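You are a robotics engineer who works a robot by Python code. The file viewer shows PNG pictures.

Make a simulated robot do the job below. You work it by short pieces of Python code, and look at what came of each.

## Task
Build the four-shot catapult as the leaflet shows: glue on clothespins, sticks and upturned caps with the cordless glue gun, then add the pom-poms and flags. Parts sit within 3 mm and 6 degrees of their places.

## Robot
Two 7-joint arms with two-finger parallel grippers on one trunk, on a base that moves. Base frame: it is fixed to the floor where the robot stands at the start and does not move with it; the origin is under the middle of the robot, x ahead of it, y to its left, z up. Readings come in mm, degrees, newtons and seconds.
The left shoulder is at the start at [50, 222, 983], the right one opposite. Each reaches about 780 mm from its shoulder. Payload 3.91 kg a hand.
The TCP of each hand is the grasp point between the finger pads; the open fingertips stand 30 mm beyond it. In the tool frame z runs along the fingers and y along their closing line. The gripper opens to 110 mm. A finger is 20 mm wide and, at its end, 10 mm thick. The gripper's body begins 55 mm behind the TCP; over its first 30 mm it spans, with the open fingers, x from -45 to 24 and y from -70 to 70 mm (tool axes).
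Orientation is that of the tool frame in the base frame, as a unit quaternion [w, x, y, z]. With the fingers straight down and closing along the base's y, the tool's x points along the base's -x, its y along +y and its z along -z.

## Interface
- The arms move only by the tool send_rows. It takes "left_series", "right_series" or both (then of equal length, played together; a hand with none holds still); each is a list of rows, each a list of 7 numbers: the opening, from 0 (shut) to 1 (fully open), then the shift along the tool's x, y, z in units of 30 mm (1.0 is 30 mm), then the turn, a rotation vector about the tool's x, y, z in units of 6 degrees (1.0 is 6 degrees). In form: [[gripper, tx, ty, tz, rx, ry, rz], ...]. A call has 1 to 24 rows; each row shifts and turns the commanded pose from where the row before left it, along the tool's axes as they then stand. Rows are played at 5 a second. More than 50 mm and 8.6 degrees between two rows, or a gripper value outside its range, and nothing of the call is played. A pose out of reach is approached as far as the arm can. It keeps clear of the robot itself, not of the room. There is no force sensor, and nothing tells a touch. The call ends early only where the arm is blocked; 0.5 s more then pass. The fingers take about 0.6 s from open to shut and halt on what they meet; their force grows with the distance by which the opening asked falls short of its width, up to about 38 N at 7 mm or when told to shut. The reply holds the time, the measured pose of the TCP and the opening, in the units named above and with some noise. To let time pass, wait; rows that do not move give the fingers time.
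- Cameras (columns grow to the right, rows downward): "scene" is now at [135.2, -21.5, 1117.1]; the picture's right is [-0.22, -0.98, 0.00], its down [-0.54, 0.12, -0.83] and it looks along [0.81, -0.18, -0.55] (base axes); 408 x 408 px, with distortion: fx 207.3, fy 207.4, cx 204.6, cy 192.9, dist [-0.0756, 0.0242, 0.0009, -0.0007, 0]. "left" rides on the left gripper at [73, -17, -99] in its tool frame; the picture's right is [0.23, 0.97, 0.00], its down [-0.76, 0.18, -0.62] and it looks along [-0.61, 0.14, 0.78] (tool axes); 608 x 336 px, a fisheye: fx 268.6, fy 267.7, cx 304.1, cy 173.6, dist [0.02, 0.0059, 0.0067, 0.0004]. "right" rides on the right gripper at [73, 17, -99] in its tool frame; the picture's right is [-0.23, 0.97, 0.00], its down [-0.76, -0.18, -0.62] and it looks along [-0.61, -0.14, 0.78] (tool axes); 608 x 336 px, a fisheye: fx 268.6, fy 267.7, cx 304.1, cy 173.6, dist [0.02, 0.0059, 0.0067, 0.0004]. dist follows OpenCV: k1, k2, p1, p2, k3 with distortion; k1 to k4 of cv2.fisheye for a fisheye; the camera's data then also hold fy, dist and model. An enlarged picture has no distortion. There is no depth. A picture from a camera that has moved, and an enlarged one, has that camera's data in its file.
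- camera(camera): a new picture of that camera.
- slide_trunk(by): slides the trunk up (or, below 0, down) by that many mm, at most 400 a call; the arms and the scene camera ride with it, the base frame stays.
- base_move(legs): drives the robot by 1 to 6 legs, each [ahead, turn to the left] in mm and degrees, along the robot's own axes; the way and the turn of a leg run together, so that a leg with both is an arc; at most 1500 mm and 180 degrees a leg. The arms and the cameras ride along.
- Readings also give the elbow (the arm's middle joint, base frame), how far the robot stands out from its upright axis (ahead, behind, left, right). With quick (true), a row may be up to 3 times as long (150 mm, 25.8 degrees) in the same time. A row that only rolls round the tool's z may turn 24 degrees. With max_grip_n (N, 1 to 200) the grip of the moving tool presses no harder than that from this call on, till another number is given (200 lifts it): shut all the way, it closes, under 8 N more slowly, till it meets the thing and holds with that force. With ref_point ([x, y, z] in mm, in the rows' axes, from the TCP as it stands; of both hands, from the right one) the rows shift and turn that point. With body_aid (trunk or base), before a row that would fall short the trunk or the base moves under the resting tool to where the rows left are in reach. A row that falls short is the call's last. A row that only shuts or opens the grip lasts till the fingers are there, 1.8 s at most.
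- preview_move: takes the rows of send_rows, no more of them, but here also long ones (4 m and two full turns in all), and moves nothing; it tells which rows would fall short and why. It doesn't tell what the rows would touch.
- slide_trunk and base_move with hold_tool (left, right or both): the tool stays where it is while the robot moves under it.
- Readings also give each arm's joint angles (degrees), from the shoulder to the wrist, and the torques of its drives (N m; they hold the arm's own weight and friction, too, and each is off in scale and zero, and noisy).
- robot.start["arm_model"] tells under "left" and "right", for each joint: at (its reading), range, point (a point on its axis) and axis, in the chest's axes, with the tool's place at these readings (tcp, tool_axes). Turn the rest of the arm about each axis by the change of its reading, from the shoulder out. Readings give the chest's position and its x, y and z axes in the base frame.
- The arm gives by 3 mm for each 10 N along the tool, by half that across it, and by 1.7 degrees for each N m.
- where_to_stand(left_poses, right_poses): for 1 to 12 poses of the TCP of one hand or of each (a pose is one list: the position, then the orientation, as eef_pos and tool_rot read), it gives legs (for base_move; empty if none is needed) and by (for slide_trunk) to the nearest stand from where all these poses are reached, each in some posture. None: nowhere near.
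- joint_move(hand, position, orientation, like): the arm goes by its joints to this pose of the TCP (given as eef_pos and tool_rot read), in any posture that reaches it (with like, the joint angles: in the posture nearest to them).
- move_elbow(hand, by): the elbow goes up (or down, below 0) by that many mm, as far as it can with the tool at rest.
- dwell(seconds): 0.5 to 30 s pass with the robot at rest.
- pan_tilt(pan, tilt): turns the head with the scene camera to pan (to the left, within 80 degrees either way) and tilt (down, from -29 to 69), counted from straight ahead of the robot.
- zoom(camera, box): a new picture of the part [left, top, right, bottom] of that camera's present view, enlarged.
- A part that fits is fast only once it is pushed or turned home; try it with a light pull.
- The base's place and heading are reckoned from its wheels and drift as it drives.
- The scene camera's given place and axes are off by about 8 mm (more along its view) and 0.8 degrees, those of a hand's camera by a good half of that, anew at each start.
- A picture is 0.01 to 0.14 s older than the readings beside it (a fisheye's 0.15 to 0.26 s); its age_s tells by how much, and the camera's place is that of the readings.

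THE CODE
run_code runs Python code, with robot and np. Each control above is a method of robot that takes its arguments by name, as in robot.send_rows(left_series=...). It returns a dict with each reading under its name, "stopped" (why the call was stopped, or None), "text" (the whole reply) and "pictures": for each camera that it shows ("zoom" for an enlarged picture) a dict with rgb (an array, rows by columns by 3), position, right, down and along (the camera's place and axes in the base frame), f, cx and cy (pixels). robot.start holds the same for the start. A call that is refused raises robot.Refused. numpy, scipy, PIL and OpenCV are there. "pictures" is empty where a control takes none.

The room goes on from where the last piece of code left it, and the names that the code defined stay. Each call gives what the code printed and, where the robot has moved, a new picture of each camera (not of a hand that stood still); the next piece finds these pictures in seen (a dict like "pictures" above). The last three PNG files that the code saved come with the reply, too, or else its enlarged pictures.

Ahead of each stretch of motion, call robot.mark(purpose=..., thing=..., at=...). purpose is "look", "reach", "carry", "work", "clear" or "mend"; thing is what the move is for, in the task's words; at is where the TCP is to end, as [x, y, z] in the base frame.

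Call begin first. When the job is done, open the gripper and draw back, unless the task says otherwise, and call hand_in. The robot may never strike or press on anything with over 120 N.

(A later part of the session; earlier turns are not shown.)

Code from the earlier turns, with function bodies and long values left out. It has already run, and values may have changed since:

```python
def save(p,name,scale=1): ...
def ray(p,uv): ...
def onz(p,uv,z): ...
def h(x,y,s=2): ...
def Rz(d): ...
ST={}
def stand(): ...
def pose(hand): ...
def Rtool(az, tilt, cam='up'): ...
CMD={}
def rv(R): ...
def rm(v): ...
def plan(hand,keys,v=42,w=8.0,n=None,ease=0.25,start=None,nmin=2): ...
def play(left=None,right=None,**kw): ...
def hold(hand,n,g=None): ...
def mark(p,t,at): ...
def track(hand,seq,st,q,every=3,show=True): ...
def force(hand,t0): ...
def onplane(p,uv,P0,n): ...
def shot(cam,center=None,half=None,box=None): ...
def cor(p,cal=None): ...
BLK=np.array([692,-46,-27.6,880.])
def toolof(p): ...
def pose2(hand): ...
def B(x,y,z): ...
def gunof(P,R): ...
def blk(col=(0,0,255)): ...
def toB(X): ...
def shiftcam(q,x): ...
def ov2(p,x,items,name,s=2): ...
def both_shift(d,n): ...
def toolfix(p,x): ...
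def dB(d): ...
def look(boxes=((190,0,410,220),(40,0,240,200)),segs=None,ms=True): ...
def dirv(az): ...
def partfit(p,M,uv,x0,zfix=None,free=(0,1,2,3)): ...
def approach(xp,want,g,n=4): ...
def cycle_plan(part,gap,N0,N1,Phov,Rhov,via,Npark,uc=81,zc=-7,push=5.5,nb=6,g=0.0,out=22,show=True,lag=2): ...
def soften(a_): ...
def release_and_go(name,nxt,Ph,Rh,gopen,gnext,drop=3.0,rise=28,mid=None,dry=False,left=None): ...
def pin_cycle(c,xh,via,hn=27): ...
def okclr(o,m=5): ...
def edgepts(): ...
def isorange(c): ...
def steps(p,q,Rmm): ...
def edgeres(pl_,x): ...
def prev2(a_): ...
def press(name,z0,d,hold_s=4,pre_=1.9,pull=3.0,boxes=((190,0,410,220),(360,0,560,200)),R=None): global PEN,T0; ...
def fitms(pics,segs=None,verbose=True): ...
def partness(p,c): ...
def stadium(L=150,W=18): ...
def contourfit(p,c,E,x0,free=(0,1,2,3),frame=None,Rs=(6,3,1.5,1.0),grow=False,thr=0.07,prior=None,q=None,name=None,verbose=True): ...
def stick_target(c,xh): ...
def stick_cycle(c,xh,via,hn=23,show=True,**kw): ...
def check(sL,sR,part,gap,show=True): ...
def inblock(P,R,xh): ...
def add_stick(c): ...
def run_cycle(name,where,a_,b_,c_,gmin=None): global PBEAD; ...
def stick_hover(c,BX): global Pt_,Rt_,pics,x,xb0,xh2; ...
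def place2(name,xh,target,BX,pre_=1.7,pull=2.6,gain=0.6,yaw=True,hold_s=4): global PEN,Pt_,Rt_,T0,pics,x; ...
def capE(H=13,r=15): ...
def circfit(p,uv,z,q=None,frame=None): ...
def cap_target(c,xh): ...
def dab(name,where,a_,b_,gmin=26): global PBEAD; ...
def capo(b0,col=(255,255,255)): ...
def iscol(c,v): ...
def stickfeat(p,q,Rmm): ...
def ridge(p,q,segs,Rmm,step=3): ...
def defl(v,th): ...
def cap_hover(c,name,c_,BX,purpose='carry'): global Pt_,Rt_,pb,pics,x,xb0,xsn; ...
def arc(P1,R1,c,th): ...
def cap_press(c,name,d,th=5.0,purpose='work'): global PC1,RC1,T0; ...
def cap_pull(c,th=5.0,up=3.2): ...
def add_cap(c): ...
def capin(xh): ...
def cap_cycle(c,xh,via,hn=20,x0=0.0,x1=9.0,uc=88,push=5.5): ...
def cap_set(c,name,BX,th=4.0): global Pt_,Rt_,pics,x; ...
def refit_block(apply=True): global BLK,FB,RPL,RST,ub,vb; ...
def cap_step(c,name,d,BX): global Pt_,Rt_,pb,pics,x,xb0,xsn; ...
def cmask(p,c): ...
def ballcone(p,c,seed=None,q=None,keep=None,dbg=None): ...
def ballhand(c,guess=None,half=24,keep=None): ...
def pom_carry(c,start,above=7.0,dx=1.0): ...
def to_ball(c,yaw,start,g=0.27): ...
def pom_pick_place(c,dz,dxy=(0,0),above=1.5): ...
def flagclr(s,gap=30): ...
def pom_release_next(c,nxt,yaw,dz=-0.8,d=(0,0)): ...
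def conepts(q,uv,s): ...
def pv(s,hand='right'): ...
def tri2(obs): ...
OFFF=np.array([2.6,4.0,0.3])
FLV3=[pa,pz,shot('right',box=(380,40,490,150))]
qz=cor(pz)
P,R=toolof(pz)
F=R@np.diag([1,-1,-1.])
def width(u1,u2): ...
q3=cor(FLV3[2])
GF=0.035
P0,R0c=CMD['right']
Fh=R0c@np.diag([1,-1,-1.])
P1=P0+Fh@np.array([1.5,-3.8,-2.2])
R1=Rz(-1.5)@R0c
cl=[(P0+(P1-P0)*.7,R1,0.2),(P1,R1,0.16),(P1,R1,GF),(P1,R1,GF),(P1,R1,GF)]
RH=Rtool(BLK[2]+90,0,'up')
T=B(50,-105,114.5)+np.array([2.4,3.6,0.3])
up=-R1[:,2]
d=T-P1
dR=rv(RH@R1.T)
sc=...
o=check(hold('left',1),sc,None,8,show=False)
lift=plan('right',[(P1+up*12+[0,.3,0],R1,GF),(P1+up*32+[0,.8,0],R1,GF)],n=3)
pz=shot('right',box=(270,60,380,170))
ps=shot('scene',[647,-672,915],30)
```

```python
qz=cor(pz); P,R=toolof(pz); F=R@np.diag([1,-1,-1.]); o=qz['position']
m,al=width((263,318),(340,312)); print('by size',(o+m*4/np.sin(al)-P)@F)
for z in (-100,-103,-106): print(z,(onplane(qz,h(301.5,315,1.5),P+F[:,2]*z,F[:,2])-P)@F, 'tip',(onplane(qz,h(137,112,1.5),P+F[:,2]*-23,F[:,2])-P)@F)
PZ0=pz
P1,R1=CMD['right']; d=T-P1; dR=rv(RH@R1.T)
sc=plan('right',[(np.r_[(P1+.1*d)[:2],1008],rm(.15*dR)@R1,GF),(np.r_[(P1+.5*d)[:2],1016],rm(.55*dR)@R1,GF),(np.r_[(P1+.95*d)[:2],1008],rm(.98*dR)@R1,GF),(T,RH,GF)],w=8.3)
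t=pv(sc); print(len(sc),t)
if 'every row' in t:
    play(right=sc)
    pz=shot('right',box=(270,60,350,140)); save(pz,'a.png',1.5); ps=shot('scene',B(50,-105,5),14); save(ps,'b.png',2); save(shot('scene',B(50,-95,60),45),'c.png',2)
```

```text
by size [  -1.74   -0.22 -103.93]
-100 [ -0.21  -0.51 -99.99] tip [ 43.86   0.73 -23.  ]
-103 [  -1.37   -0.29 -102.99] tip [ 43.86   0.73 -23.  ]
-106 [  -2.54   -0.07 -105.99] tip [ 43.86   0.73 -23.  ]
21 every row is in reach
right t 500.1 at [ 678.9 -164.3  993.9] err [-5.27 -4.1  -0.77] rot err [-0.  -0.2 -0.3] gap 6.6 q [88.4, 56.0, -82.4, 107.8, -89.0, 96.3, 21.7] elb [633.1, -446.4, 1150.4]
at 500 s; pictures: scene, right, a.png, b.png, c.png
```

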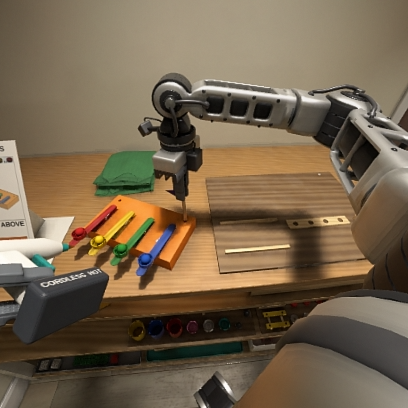

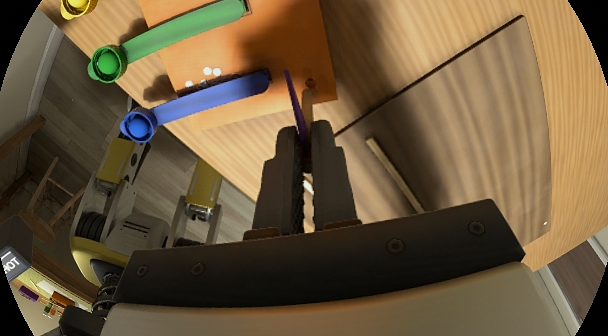

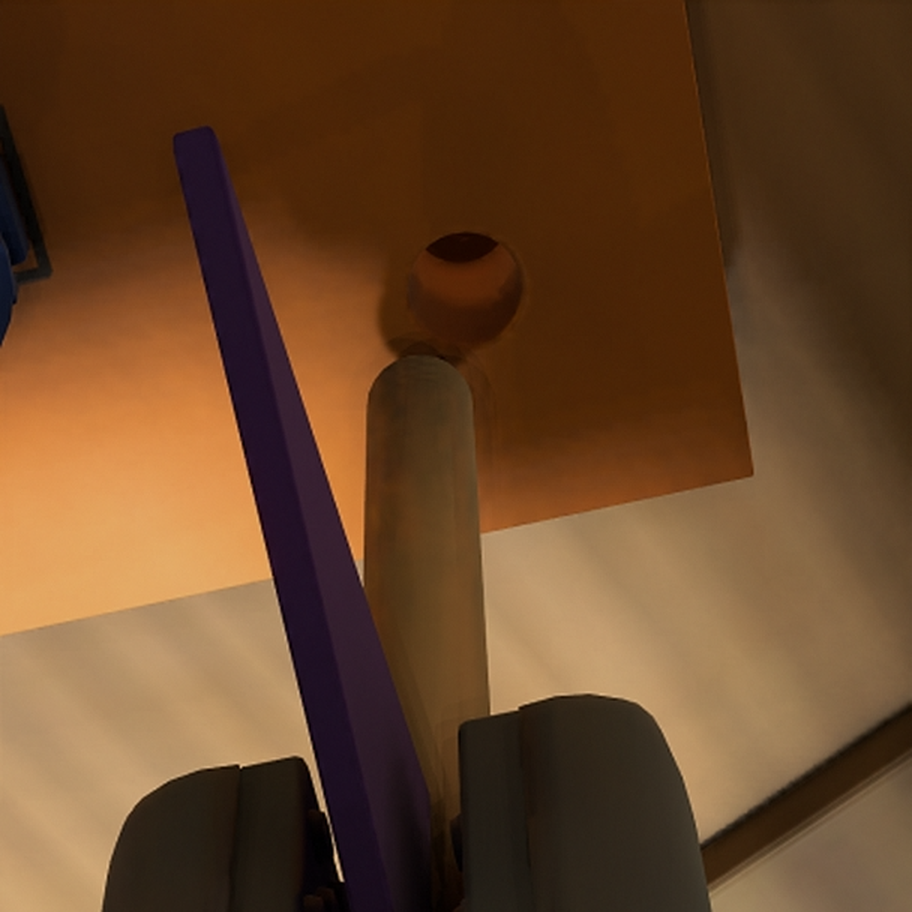

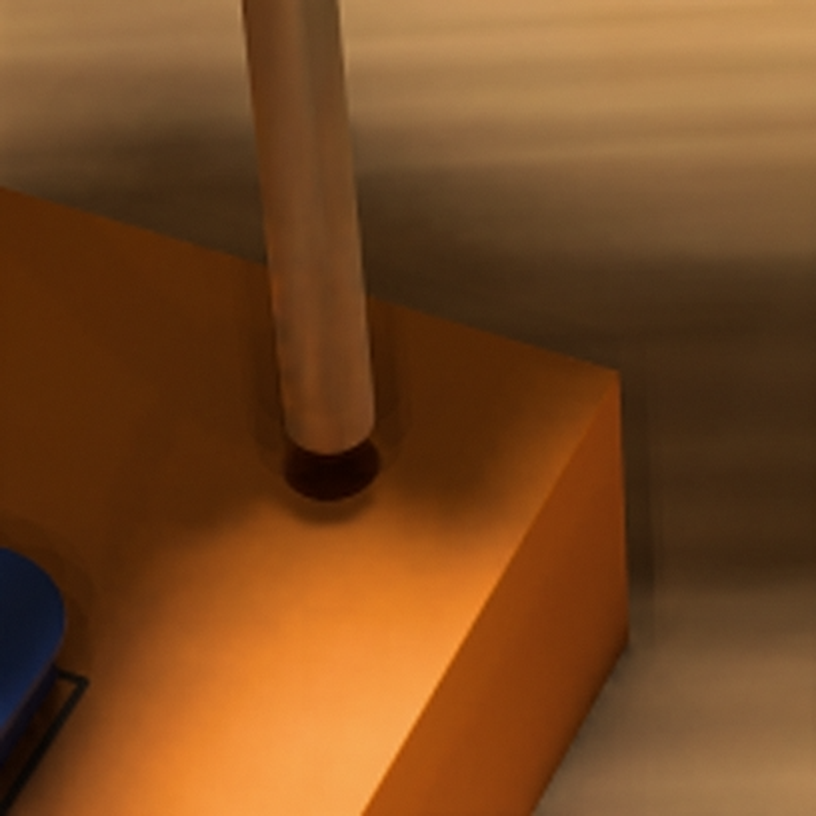

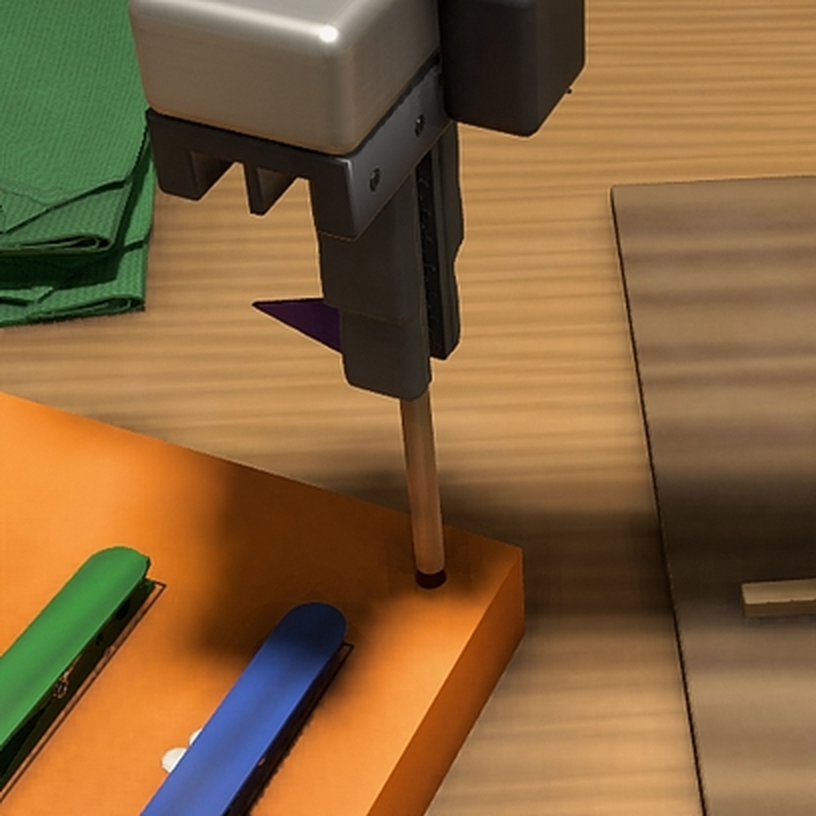

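```python
def anchored(p,uv,X):
    q=dict(cor(p)); q['position']=np.array(q['position'])+(X-onz(q,uv,X[2])); return q
Hh=B(50,-105,0); qh=anchored(pz,h(467,289,1.5),Hh); qs=anchored(ps,h(333,469),Hh)
print('shift',qh['position']-cor(pz)['position'],qs['position']-cor(ps)['position'])
print('hole dia',np.linalg.norm(onz(qh,h(410,289,1.5),Hh[2])-onz(qh,h(524,289,1.5),Hh[2])),np.linalg.norm(onz(qs,h(285,469),Hh[2])-onz(qs,h(381,469),Hh[2])))
X,e=tri2([(qh,h(420.5,405,1.5)),(qs,h(330.5,424))]); print('foot',toB(X),e)
P,R=toolof(pz); P=P+qh['position']-cor(pz)['position']; F=R@np.diag([1,-1,-1.]); print('TCP',toB(P),'foot in hand',(X-P)@F,'rot',np.degrees(rv(R@RH.T)))
# lean seen by the scene camera: pole's middle line at the picture's top
for u in ((292,0),): 
    v=ray(qs,h(*u)); o=qs['position']; t_=((X-o)[:2]@v[:2])/(v[:2]@v[:2]); Y=o+v*t_; print('lean',Y-X)
for dz in (16,18,20,22,25): print(dz,toB(onz(qh,h(463,262,1.5),Hh[2]-dz)))
print('tip',(onplane(qh,h(194,131,1.5),P+F[:,2]*-23,F[:,2])-P)@F)
pics,x,Pf,Rf=look(((150,0,350,200),(60,0,230,170)))
```

```text
shift [-3.99 -1.49  0.  ] [1.18 0.55 0.  ]
hole dia 8.825446451606405 8.689477025643816
foot [  45.24 -108.21   12.35] [0.3, 0.3]
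TCP [  44.83 -107.9   114.08] foot in hand [  -0.39   -0.42 -101.72] rot [ 0.04 -0.01 -0.19]
lean [-0.01  0.28 51.53]
16 [  49.36 -108.31  -16.  ]
18 [  49.26 -108.99  -18.  ]
20 [  49.17 -109.67  -20.  ]
22 [  49.07 -110.34  -22.  ]
25 [  48.93 -111.36  -25.  ]
tip [ 43.85   0.69 -23.  ]
fit 128 [-4.75 -0.64  1.8  -0.58 -1.14 -0.17]
TCP in block [  44.35 -107.49  115.78] rot [-0.25 -0.32 89.76] cmd [  50.48 -100.7   114.8 ]
at 500 s; pictures: 1453_zoom.png, 1455_zoom.png
```

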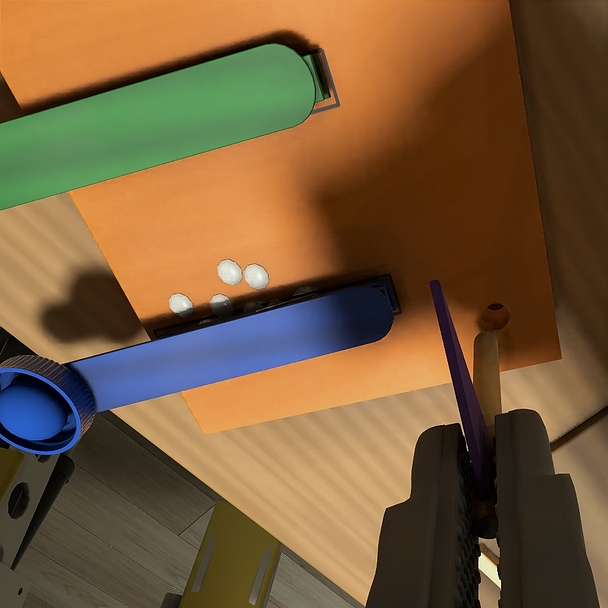

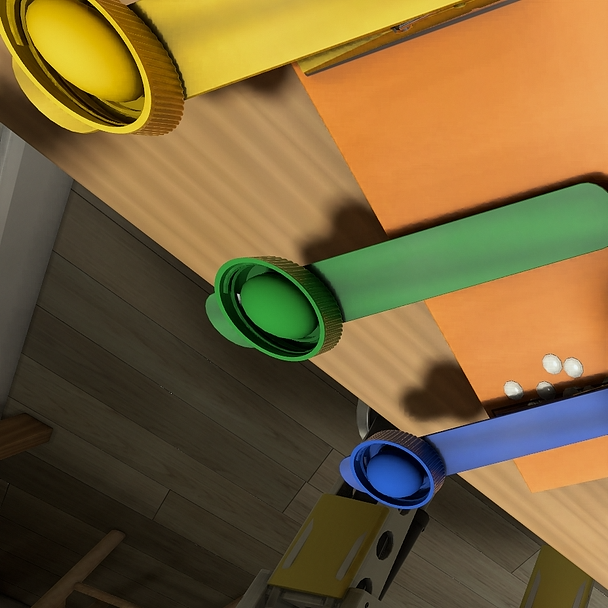

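```python
P0,R0c=CMD['right']; P1=P0+dB([4.76,3.0,-8.5]); R1=Rz(-0.5)@R0c
mark('carry','purple flag',B(50,-105,105)); play(right=[(P0+(P1-P0)*[.8,.8,.5],R1,GF),(P1,R1,GF)])
pz=shot('right',box=(285,70,335,120)); save(pz,'a.png',1.5); ps=shot('scene',B(50,-105,5),10); save(ps,'b.png',2)
```

```text
right t 500.8 at [ 685.9 -163.6  985.8] err [-3.88 -3.89 -0.37] rot err [ 0.1 -0.1  0.2] gap 6.6 q [87.4, 56.1, -82.8, 106.6, -90.0, 95.2, 20.5] elb [630.5, -446.4, 1149.7]
at 501 s; pictures: scene, right, a.png, b.png
```

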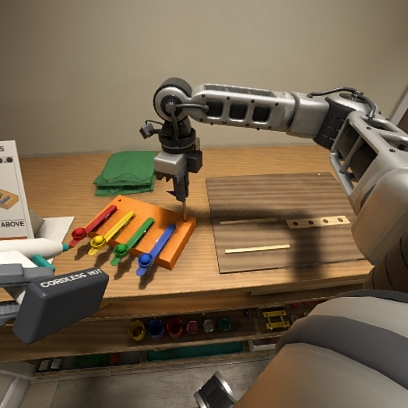

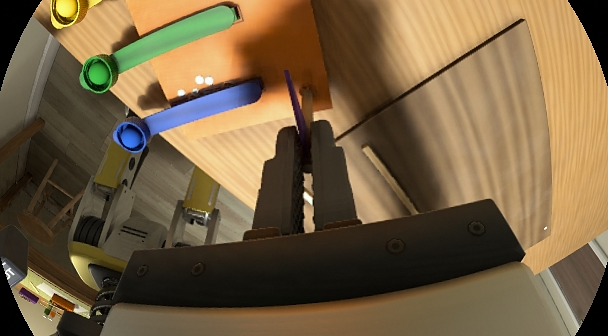

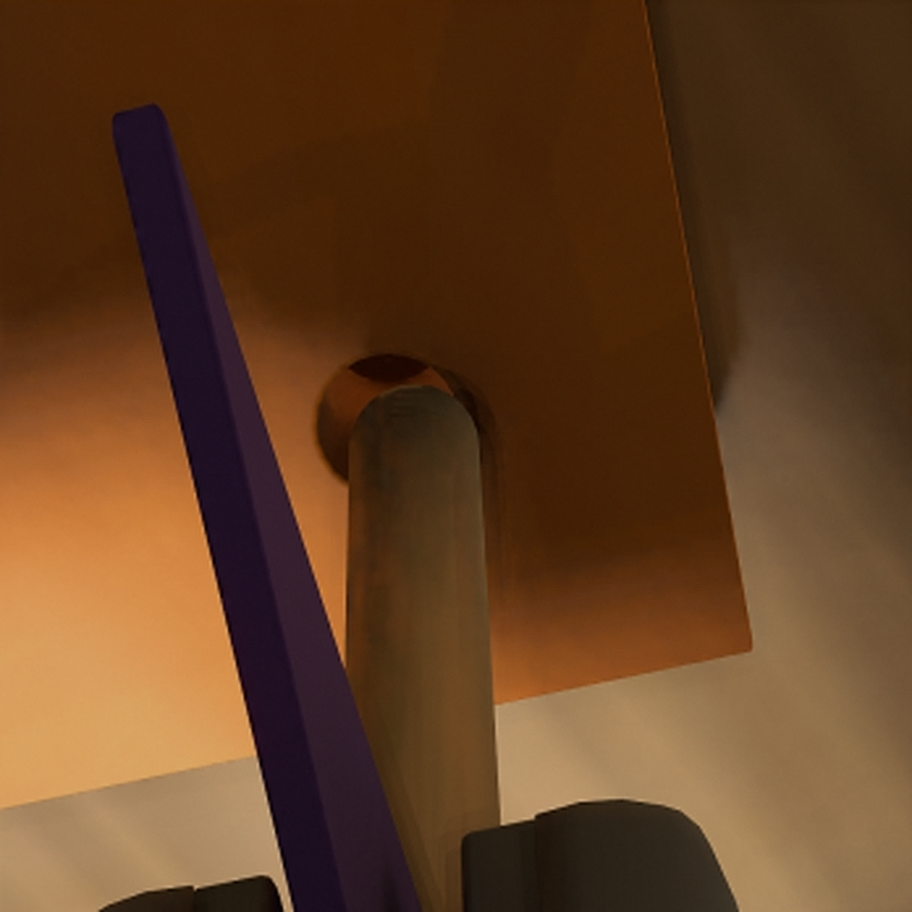

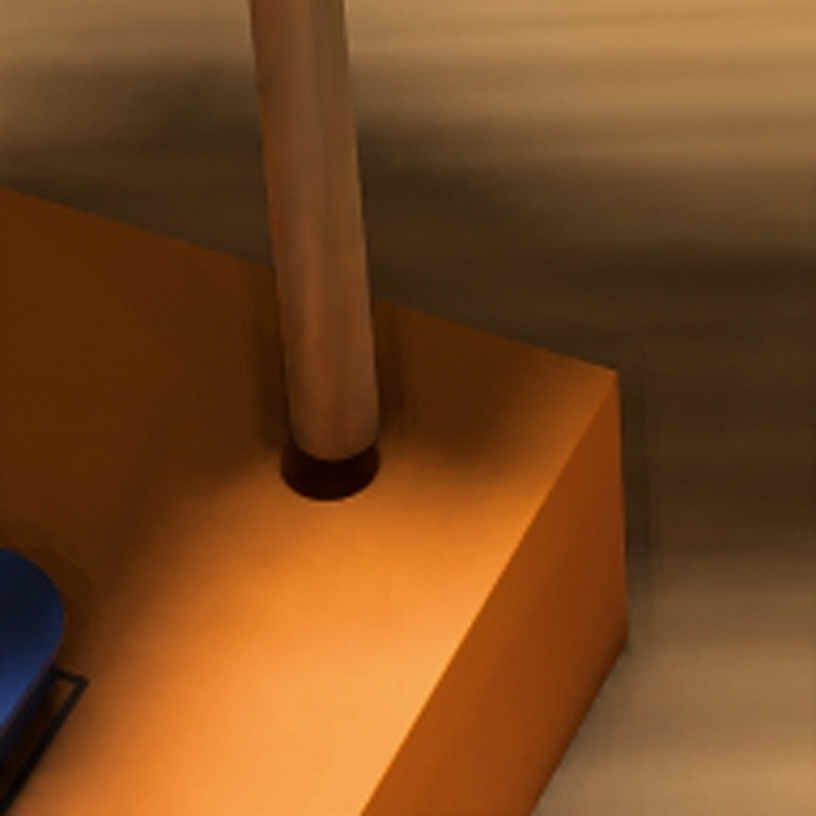

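```python
def footoff(Hh,uh,fh,us,fs):
    qh=anchored(pz,h(*uh,1.5),Hh); qs=anchored(ps,h(*us),Hh); X,e=tri2([(qh,h(*fh,1.5)),(qs,h(*fs))]); d=toB(X)-toB(Hh); print('foot rel. hole',d,e); return d
d=footoff(Hh,(391,426),(414.5,450),(330,468),(334,429))
```

```text
foot rel. hole [ 1.32 -0.17  4.01] [0.13, 0.13]
at 501 s; pictures: none, as the robot has not moved
```

```python
P0,R0c=CMD['right']; P1=P0+dB([-1.4,0.0,-2.2])
play(right=[(P1,R0c,GF)])
pz=shot('right',box=(285,70,335,120)); save(pz,'a.png',1.5); ps=shot('scene',B(50,-105,5),10); save(ps,'b.png',2)
```

```text
right t 501.3 at [ 685.4 -162.1  983.7] err [-3.13 -3.03 -0.27] rot err [ 0.1 -0.2  0.2] gap 6.6 q [87.3, 55.9, -82.9, 106.7, -90.2, 95.0, 20.7] elb [632.5, -447.0, 1148.6]
at 501 s; pictures: scene, a.png, b.png
```

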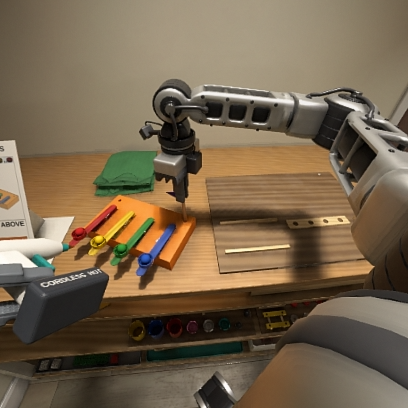

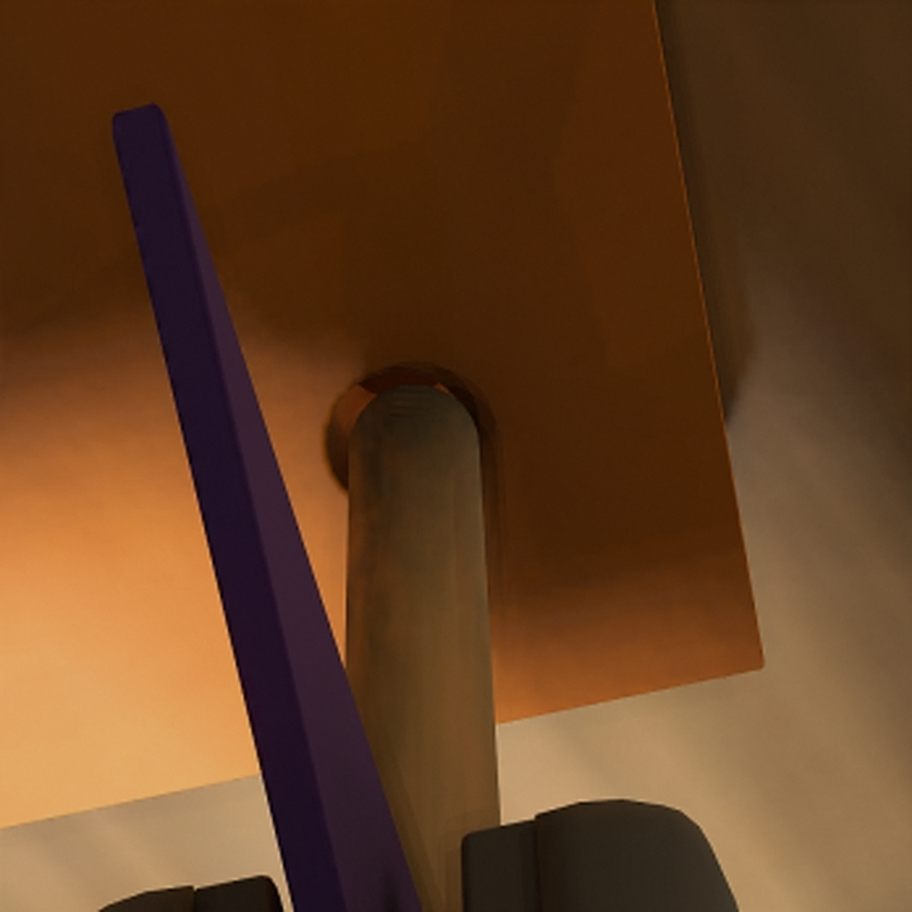

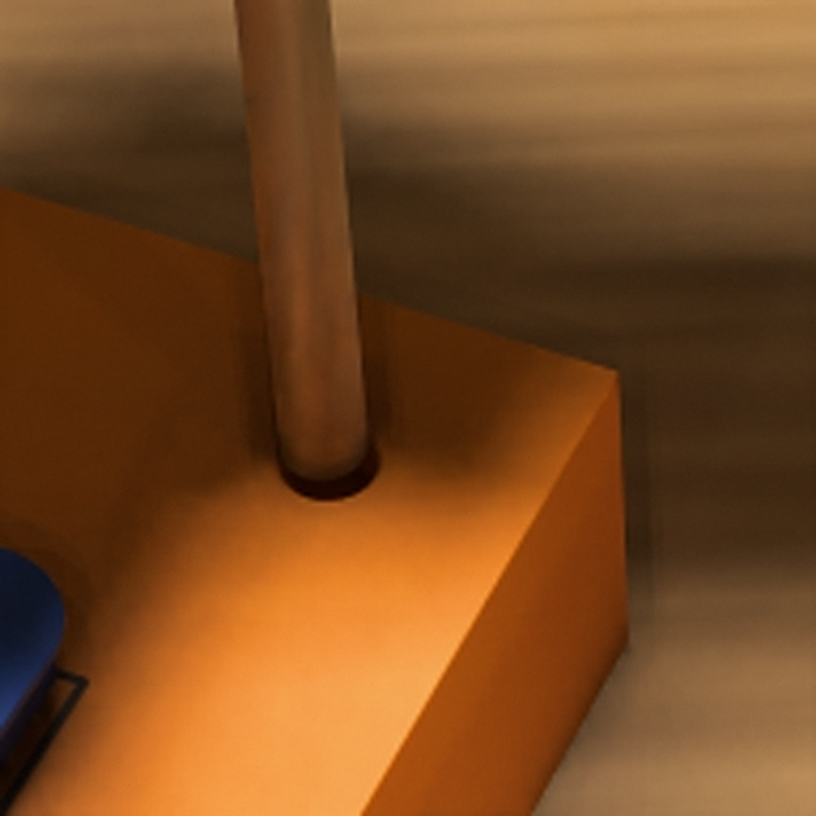

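```python
d=footoff(Hh,(402.5,442),(414.5,450),(330,468),(322,451))
T0=np.array(ST['right_joint torques']); z0=pose('right')[0][2]
P0,R0c=CMD['right']; P1=P0+dB([-d[0]*.8,-d[1]*.8,0]); P2=P1+[0,0,-7.5]
mark('work','purple flag',B(50,-105,95)); play(right=[(P1+[0,0,-1],R0c,GF),(P1+[0,0,-3.5],R0c,GF),(P2,R0c,GF)]); print('force',force('right',T0),'dz',pose('right')[0][2]-z0)
pz=shot('right',box=(285,70,335,120)); save(pz,'a.png',1.5); ps=shot('scene',B(50,-105,5),10); save(ps,'b.png',2)
```

```text
foot rel. hole [0.46 0.44 1.91] [0.45, 0.45]
right t 502.3 at [ 686.2 -162.4  975.4] err [-1.85 -3.19 -1.07] rot err [0.1 0.1 0.2] gap 6.6 q [86.3, 55.9, -83.3, 106.5, -90.9, 94.1, 20.5] elb [628.3, -447.1, 1145.4]
force [-3.64 -1.23  1.45] dz -8.300000000000068
at 502 s; pictures: scene, right, a.png, b.png
```

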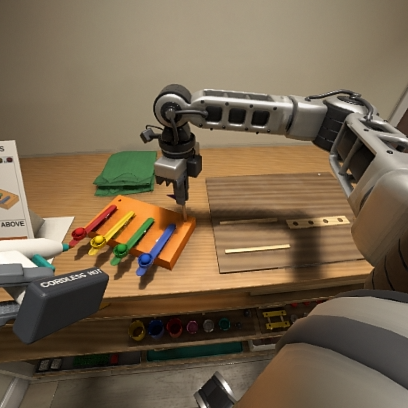

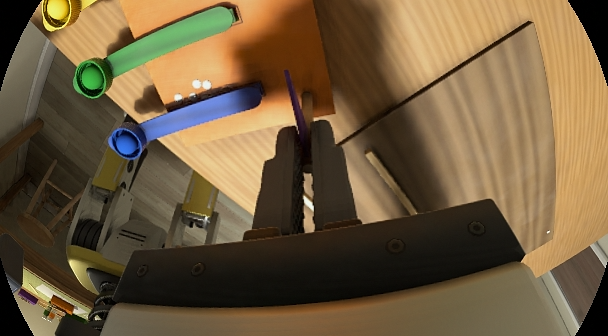

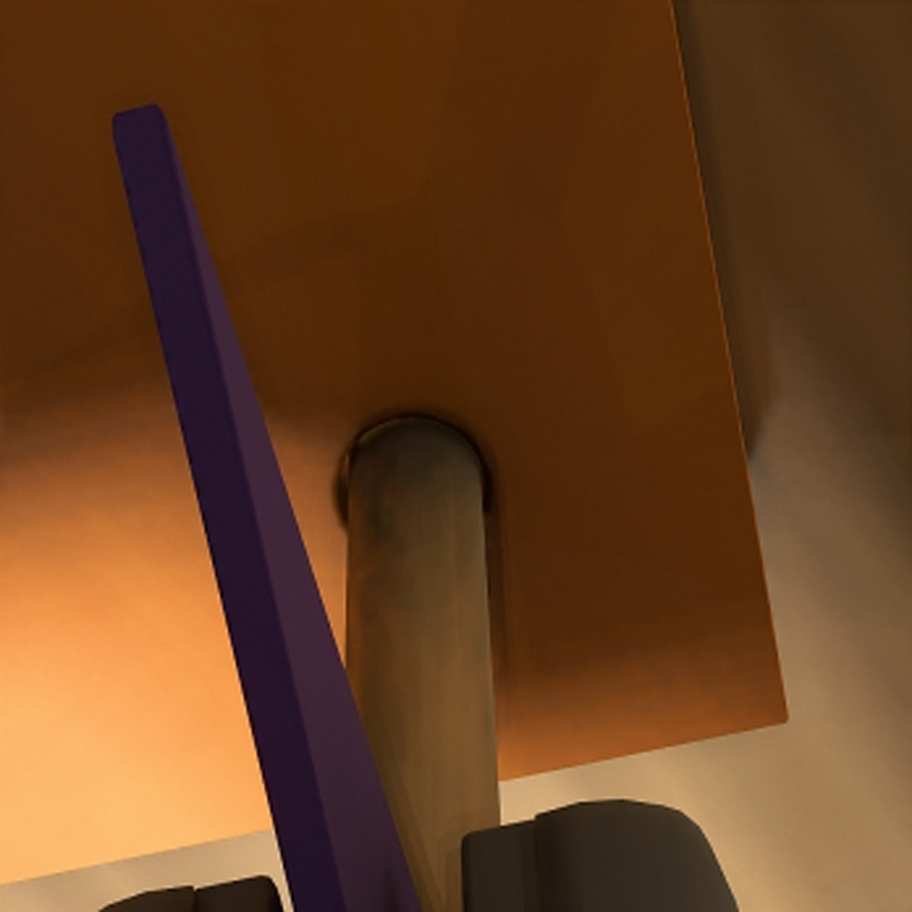

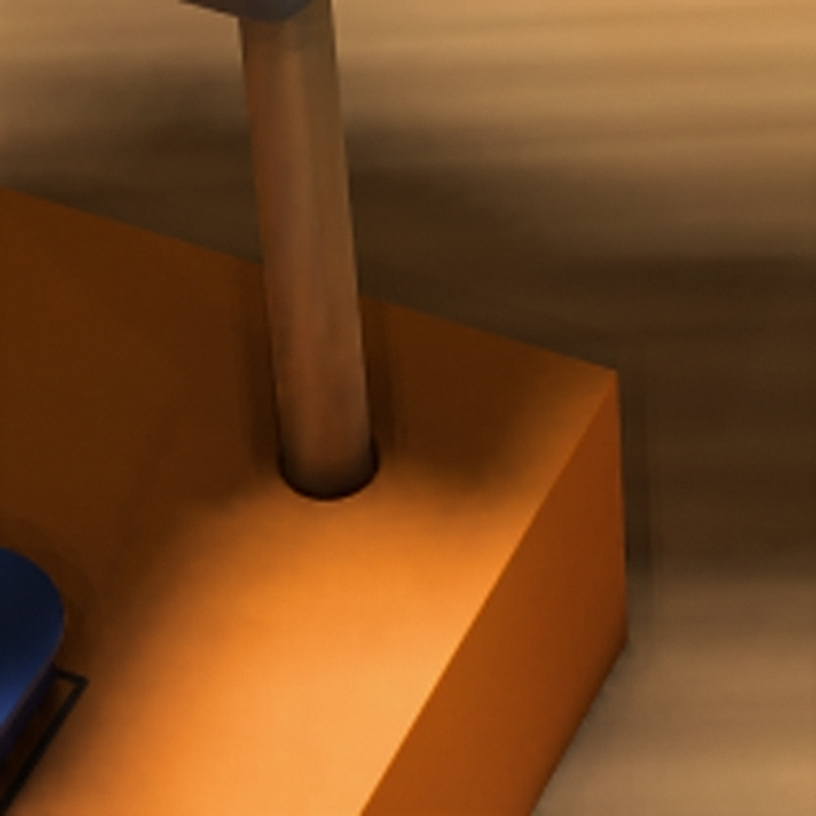

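```python
T0=np.array(ST['right_joint torques']); z0=pose('right')[0][2]; c0=pose2('right')[0][2]
P0,R0c=CMD['right']; mark('work','purple flag',B(50,-105,83))
play(right=[(P0+[-.1,-.1,-dz],R0c,GF) for dz in (4,8,11,13,15,15)]); print('force',force('right',T0),'dz',pose('right')[0][2]-z0,pose2('right')[0][2]-c0)
pz=shot('right',box=(285,70,335,120)); save(pz,'a.png',1.5); ps=shot('scene',B(50,-105,5),10); save(ps,'b.png',2)
pics,x,Pf,Rf=look(((150,0,350,200),(60,0,230,170)))
```

```text
right t 503.6 at [ 687.5 -163.2  964.3] err [-0.45 -3.89  2.83] rot err [ 0.  -0.3  0.2] gap 6.6 q [85.0, 56.0, -83.8, 106.7, -92.2, 92.7, 20.6] elb [631.3, -444.7, 1141.9]
force [2.63 2.17 1.95] dz -11.100000000000023 -11.36482200062062
fit 119 [-4.53 -0.43  1.07 -0.41 -1.02 -0.2 ]
TCP in block [  49.41 -103.87   84.4 ] rot [-0.18 -0.41 89.7 ] cmd [ 53.43 -98.18  81.6 ]
at 504 s; pictures: scene, right, a.png, b.png
```

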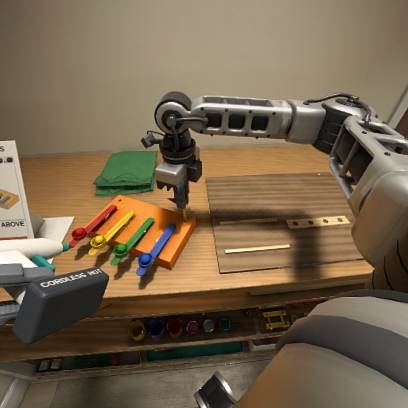

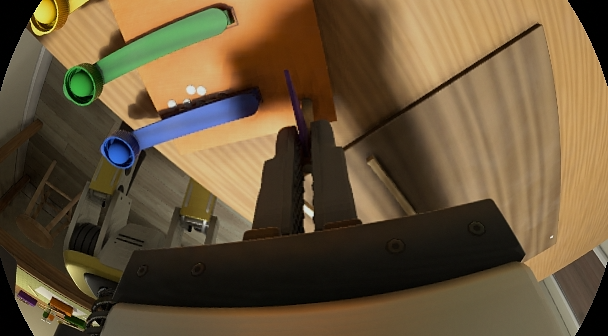

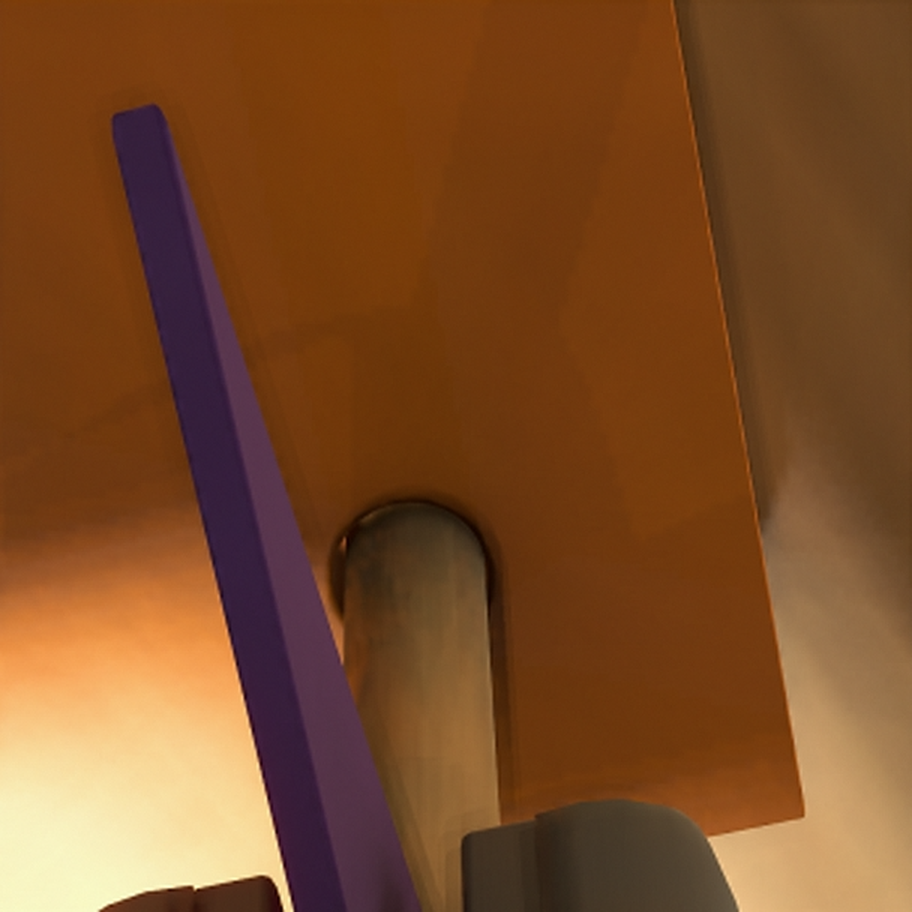

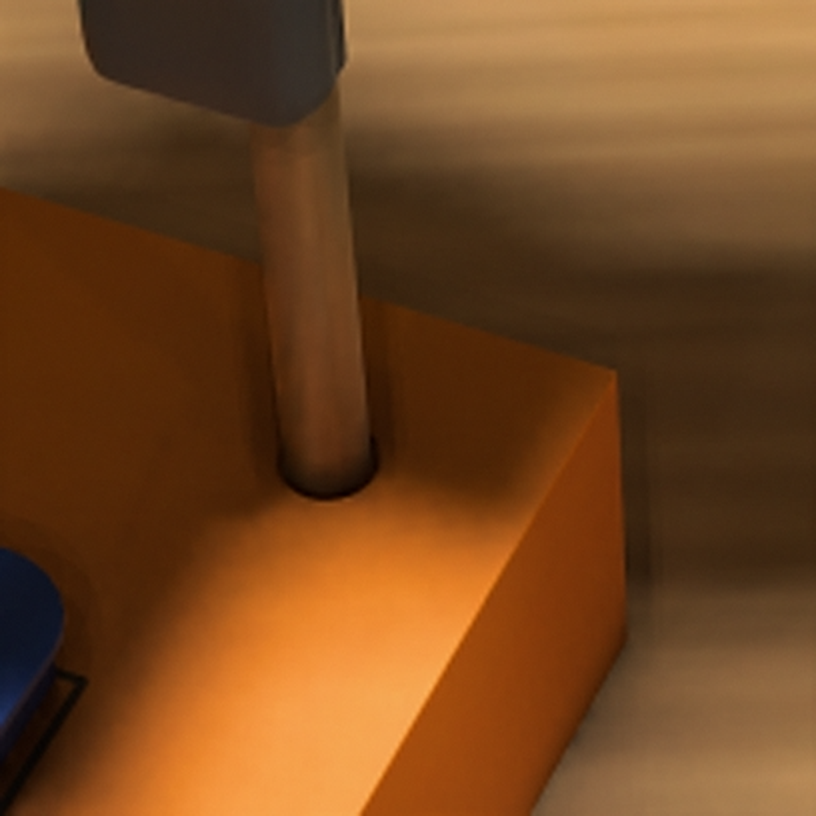

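```python
P0,R0c=CMD['right']; z0=pose2('right')[0][2]; s0=shot('scene',B(50,-105,35),22)
play(right=[(P0+[0,0,-2],R0c,GF),(P0+[0,0,-3.5],R0c,GF),(P0+[0,0,-3.5],R0c,GF)]); print('force',force('right',T0),'dz',pose2('right')[0][2]-z0); s1=shot('scene',B(50,-105,35),22); z1=shot('right',box=(285,70,335,120))
play(right=[(P0+[0,0,2],R0c,GF),(P0+[0,0,5],R0c,GF),(P0+[0,0,7.5],R0c,GF)]); print('force',force('right',T0),'dz',pose2('right')[0][2]-z0); s2=shot('scene',B(50,-105,35),22); z2=shot('right',box=(285,70,335,120))
save(np.hstack([s0['rgb'],s1['rgb'],s2['rgb']]),'a.png',1.3); save(np.hstack([pz['rgb'],z1['rgb'],z2['rgb']]),'b.png',0.85)
```

```text
right t 504.3 at [ 687.3 -163.1  964.2] err [-0.65 -3.79  6.23] rot err [-0.1 -0.3  0.2] gap 6.6 q [84.9, 56.0, -83.8, 106.7, -92.3, 92.6, 20.6] elb [631.0, -447.1, 1137.8]
force [ 1.7  -1.17 13.13] dz 0.25195391376257703
right t 505.2 at [ 685.9 -162.7  966. ] err [-2.05 -3.39 -2.97] rot err [-0.3 -0.   0.2] gap 6.6 q [85.2, 55.7, -83.6, 106.5, -91.9, 93.4, 20.7] elb [631.9, -445.4, 1140.2]
force [ 1.59 -1.98 -3.64] dz 3.3886169603483722
at 505 s; pictures: scene, a.png, b.png
```

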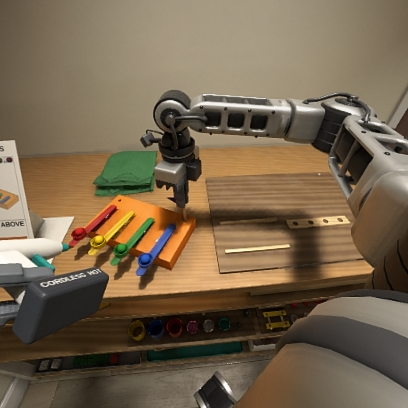

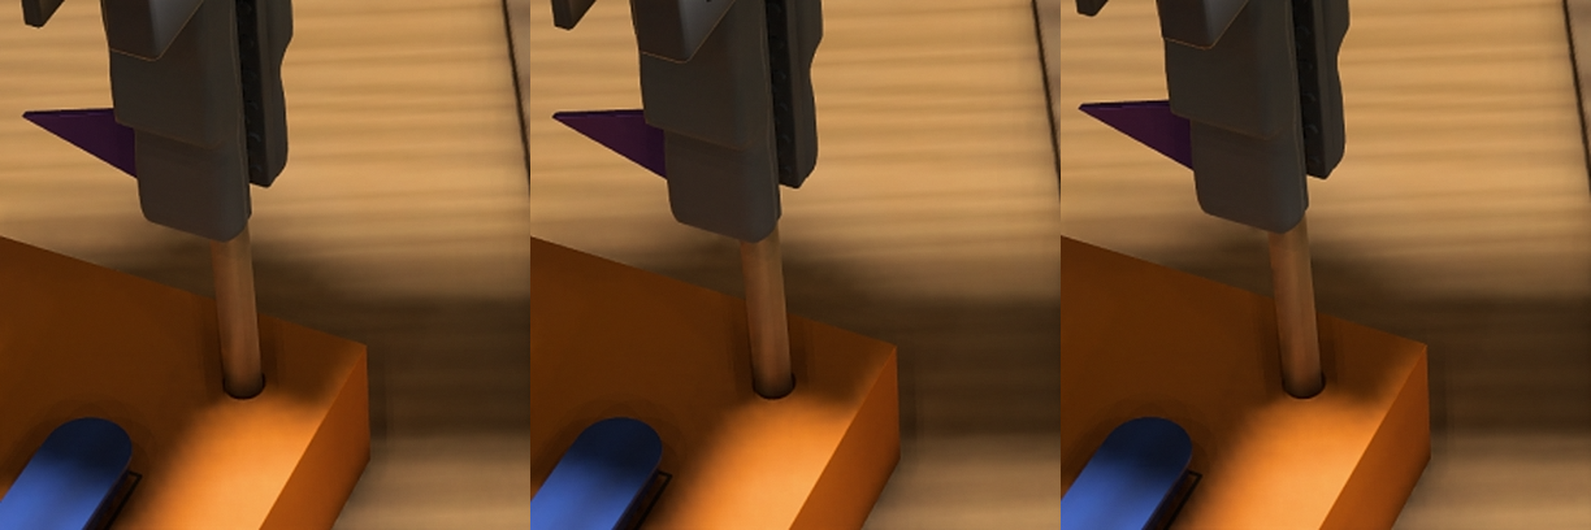

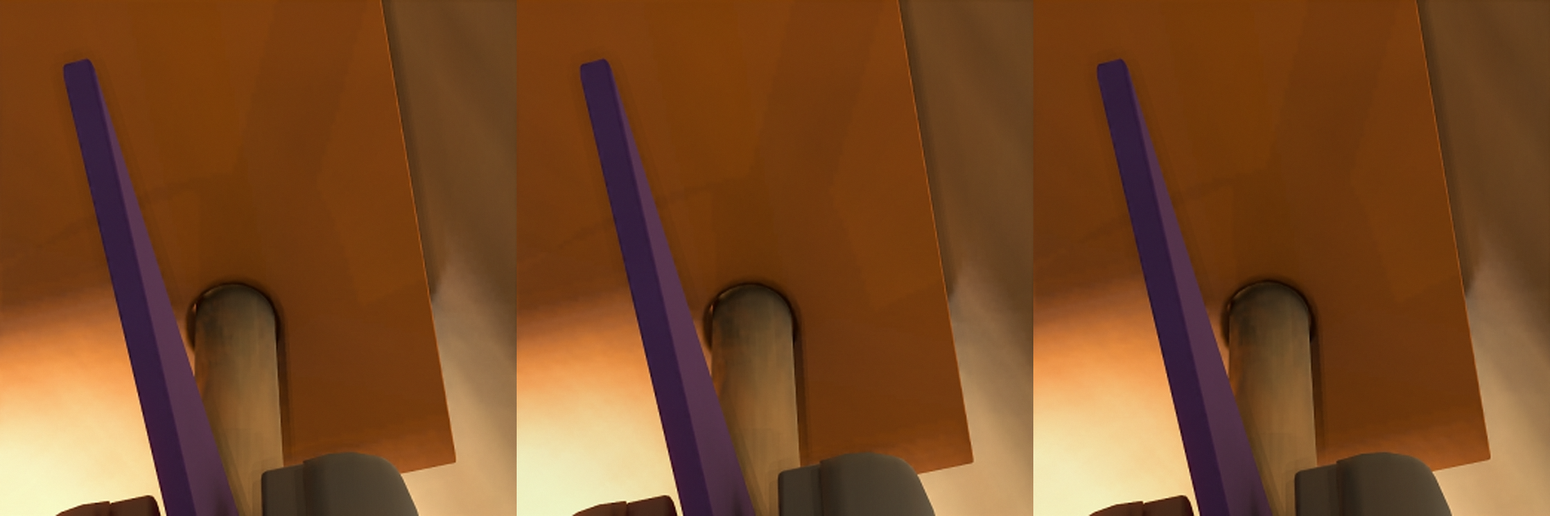

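```python
Pc,R0c=CMD['right']; Pl=P0+[0,0,1.5]
seat=[(P0+[0,0,3.5],R0c,GF),(Pl,R0c,GF),(Pl,R0c,GF)]; Pr=P0+[0,0,3.0]; rel=[(Pr,R0c,0.1),(Pr,R0c,0.18),(Pr,R0c,0.24)]
Rg=Rtool(90,3.2,'up'); G=np.array([583.1,-655.2,953.4]); d=G-Pr; dR=rv(Rg@R0c.T); up=-Rg[:,2]
sg=plan('right',[(Pr+[0,0,38],R0c,.24),(np.r_[(Pr+.12*d)[:2],1022],rm(.1*dR)@R0c,.24),(np.r_[(Pr+.8*d)[:2],1020],rm(.85*dR)@R0c,.24),(G+up*44+[0,5,0],Rg,.24),(G+up*18,Rg,.24),(G,Rg,.24)],start=rel[-1])
print(len(sg),[np.round(x[0]).tolist() for x in sg[:5]]); q,w=track('right',sg,stand(),ST['right_joint angles'],every=5); t=pv(seat+rel+sg); print(t)
if 'every row' in t:
    mark('work','purple flag',B(50,-105,84)); play(right=seat)
    mark('clear','purple flag',B(50,-105,84)); play(right=rel); zrel=shot('right',box=(270,60,380,170))
    mark('reach','pink flag',[580.8,-658.7,954]); play(right=sg)
    pz=shot('right',box=(270,70,380,180)); save(pz,'a.png',1.5); ps=shot('scene',[578,-672,915],30); save(ps,'b.png',2); pf=shot('scene',B(50,-90,45),32); save(pf,'c.png',2)
```

```text
17 [[688.0, -159.0, 979.0], [688.0, -159.0, 1003.0], [681.0, -192.0, 1019.0], [672.0, -235.0, 1022.0], [664.0, -273.0, 1022.0]]
[ 664.02 -272.61 1021.96] [ 99  78 -88 121 -83  98   8] 0.0 [ 575.22 -546.18 1167.38]
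[ 623.05 -467.01 1021.02] [ 90 119 -78 126 -81  98 -40] 0.0 [ 393.08 -641.43 1159.05]
[ 583.1  -653.62  994.48] [ 80 138 -84 104 -80  88 -92] 0.0 [ 295.97 -635.47 1193.63]
[ 583.1 -655.2  953.4] [ 79 137 -91 104 -81  80 -93] 0.0 [ 300.42 -636.3  1193.88]
every row is in reach
right t 505.9 at [ 686.  -161.7  963.4] err [-1.95 -2.39  0.43] rot err [-0.3 -0.   0.2] gap 6.6 q [84.9, 55.7, -83.7, 106.6, -92.2, 93.0, 20.7] elb [631.9, -444.0, 1142.8]
right t 506.6 at [ 685.7 -161.1  962.8] err [-2.25 -1.79 -1.67] rot err [-0.3 -0.  -0.2] gap 26.9 q [84.8, 55.5, -83.8, 106.4, -92.3, 93.1, 21.2] elb [632.1, -442.0, 1140.0]
right t 510.5 at [ 581.6 -658.3  952.5] err [-1.5 -3.1 -0.9] rot err [-0.3  0.2  0.1] gap 26.9 q [92.5, 137.1, -91.5, 102.8, -88.8, 90.8, -91.9] elb [292.9, -638.7, 1141.2]
at 510 s; pictures: scene, right, a.png, b.png, c.png
```

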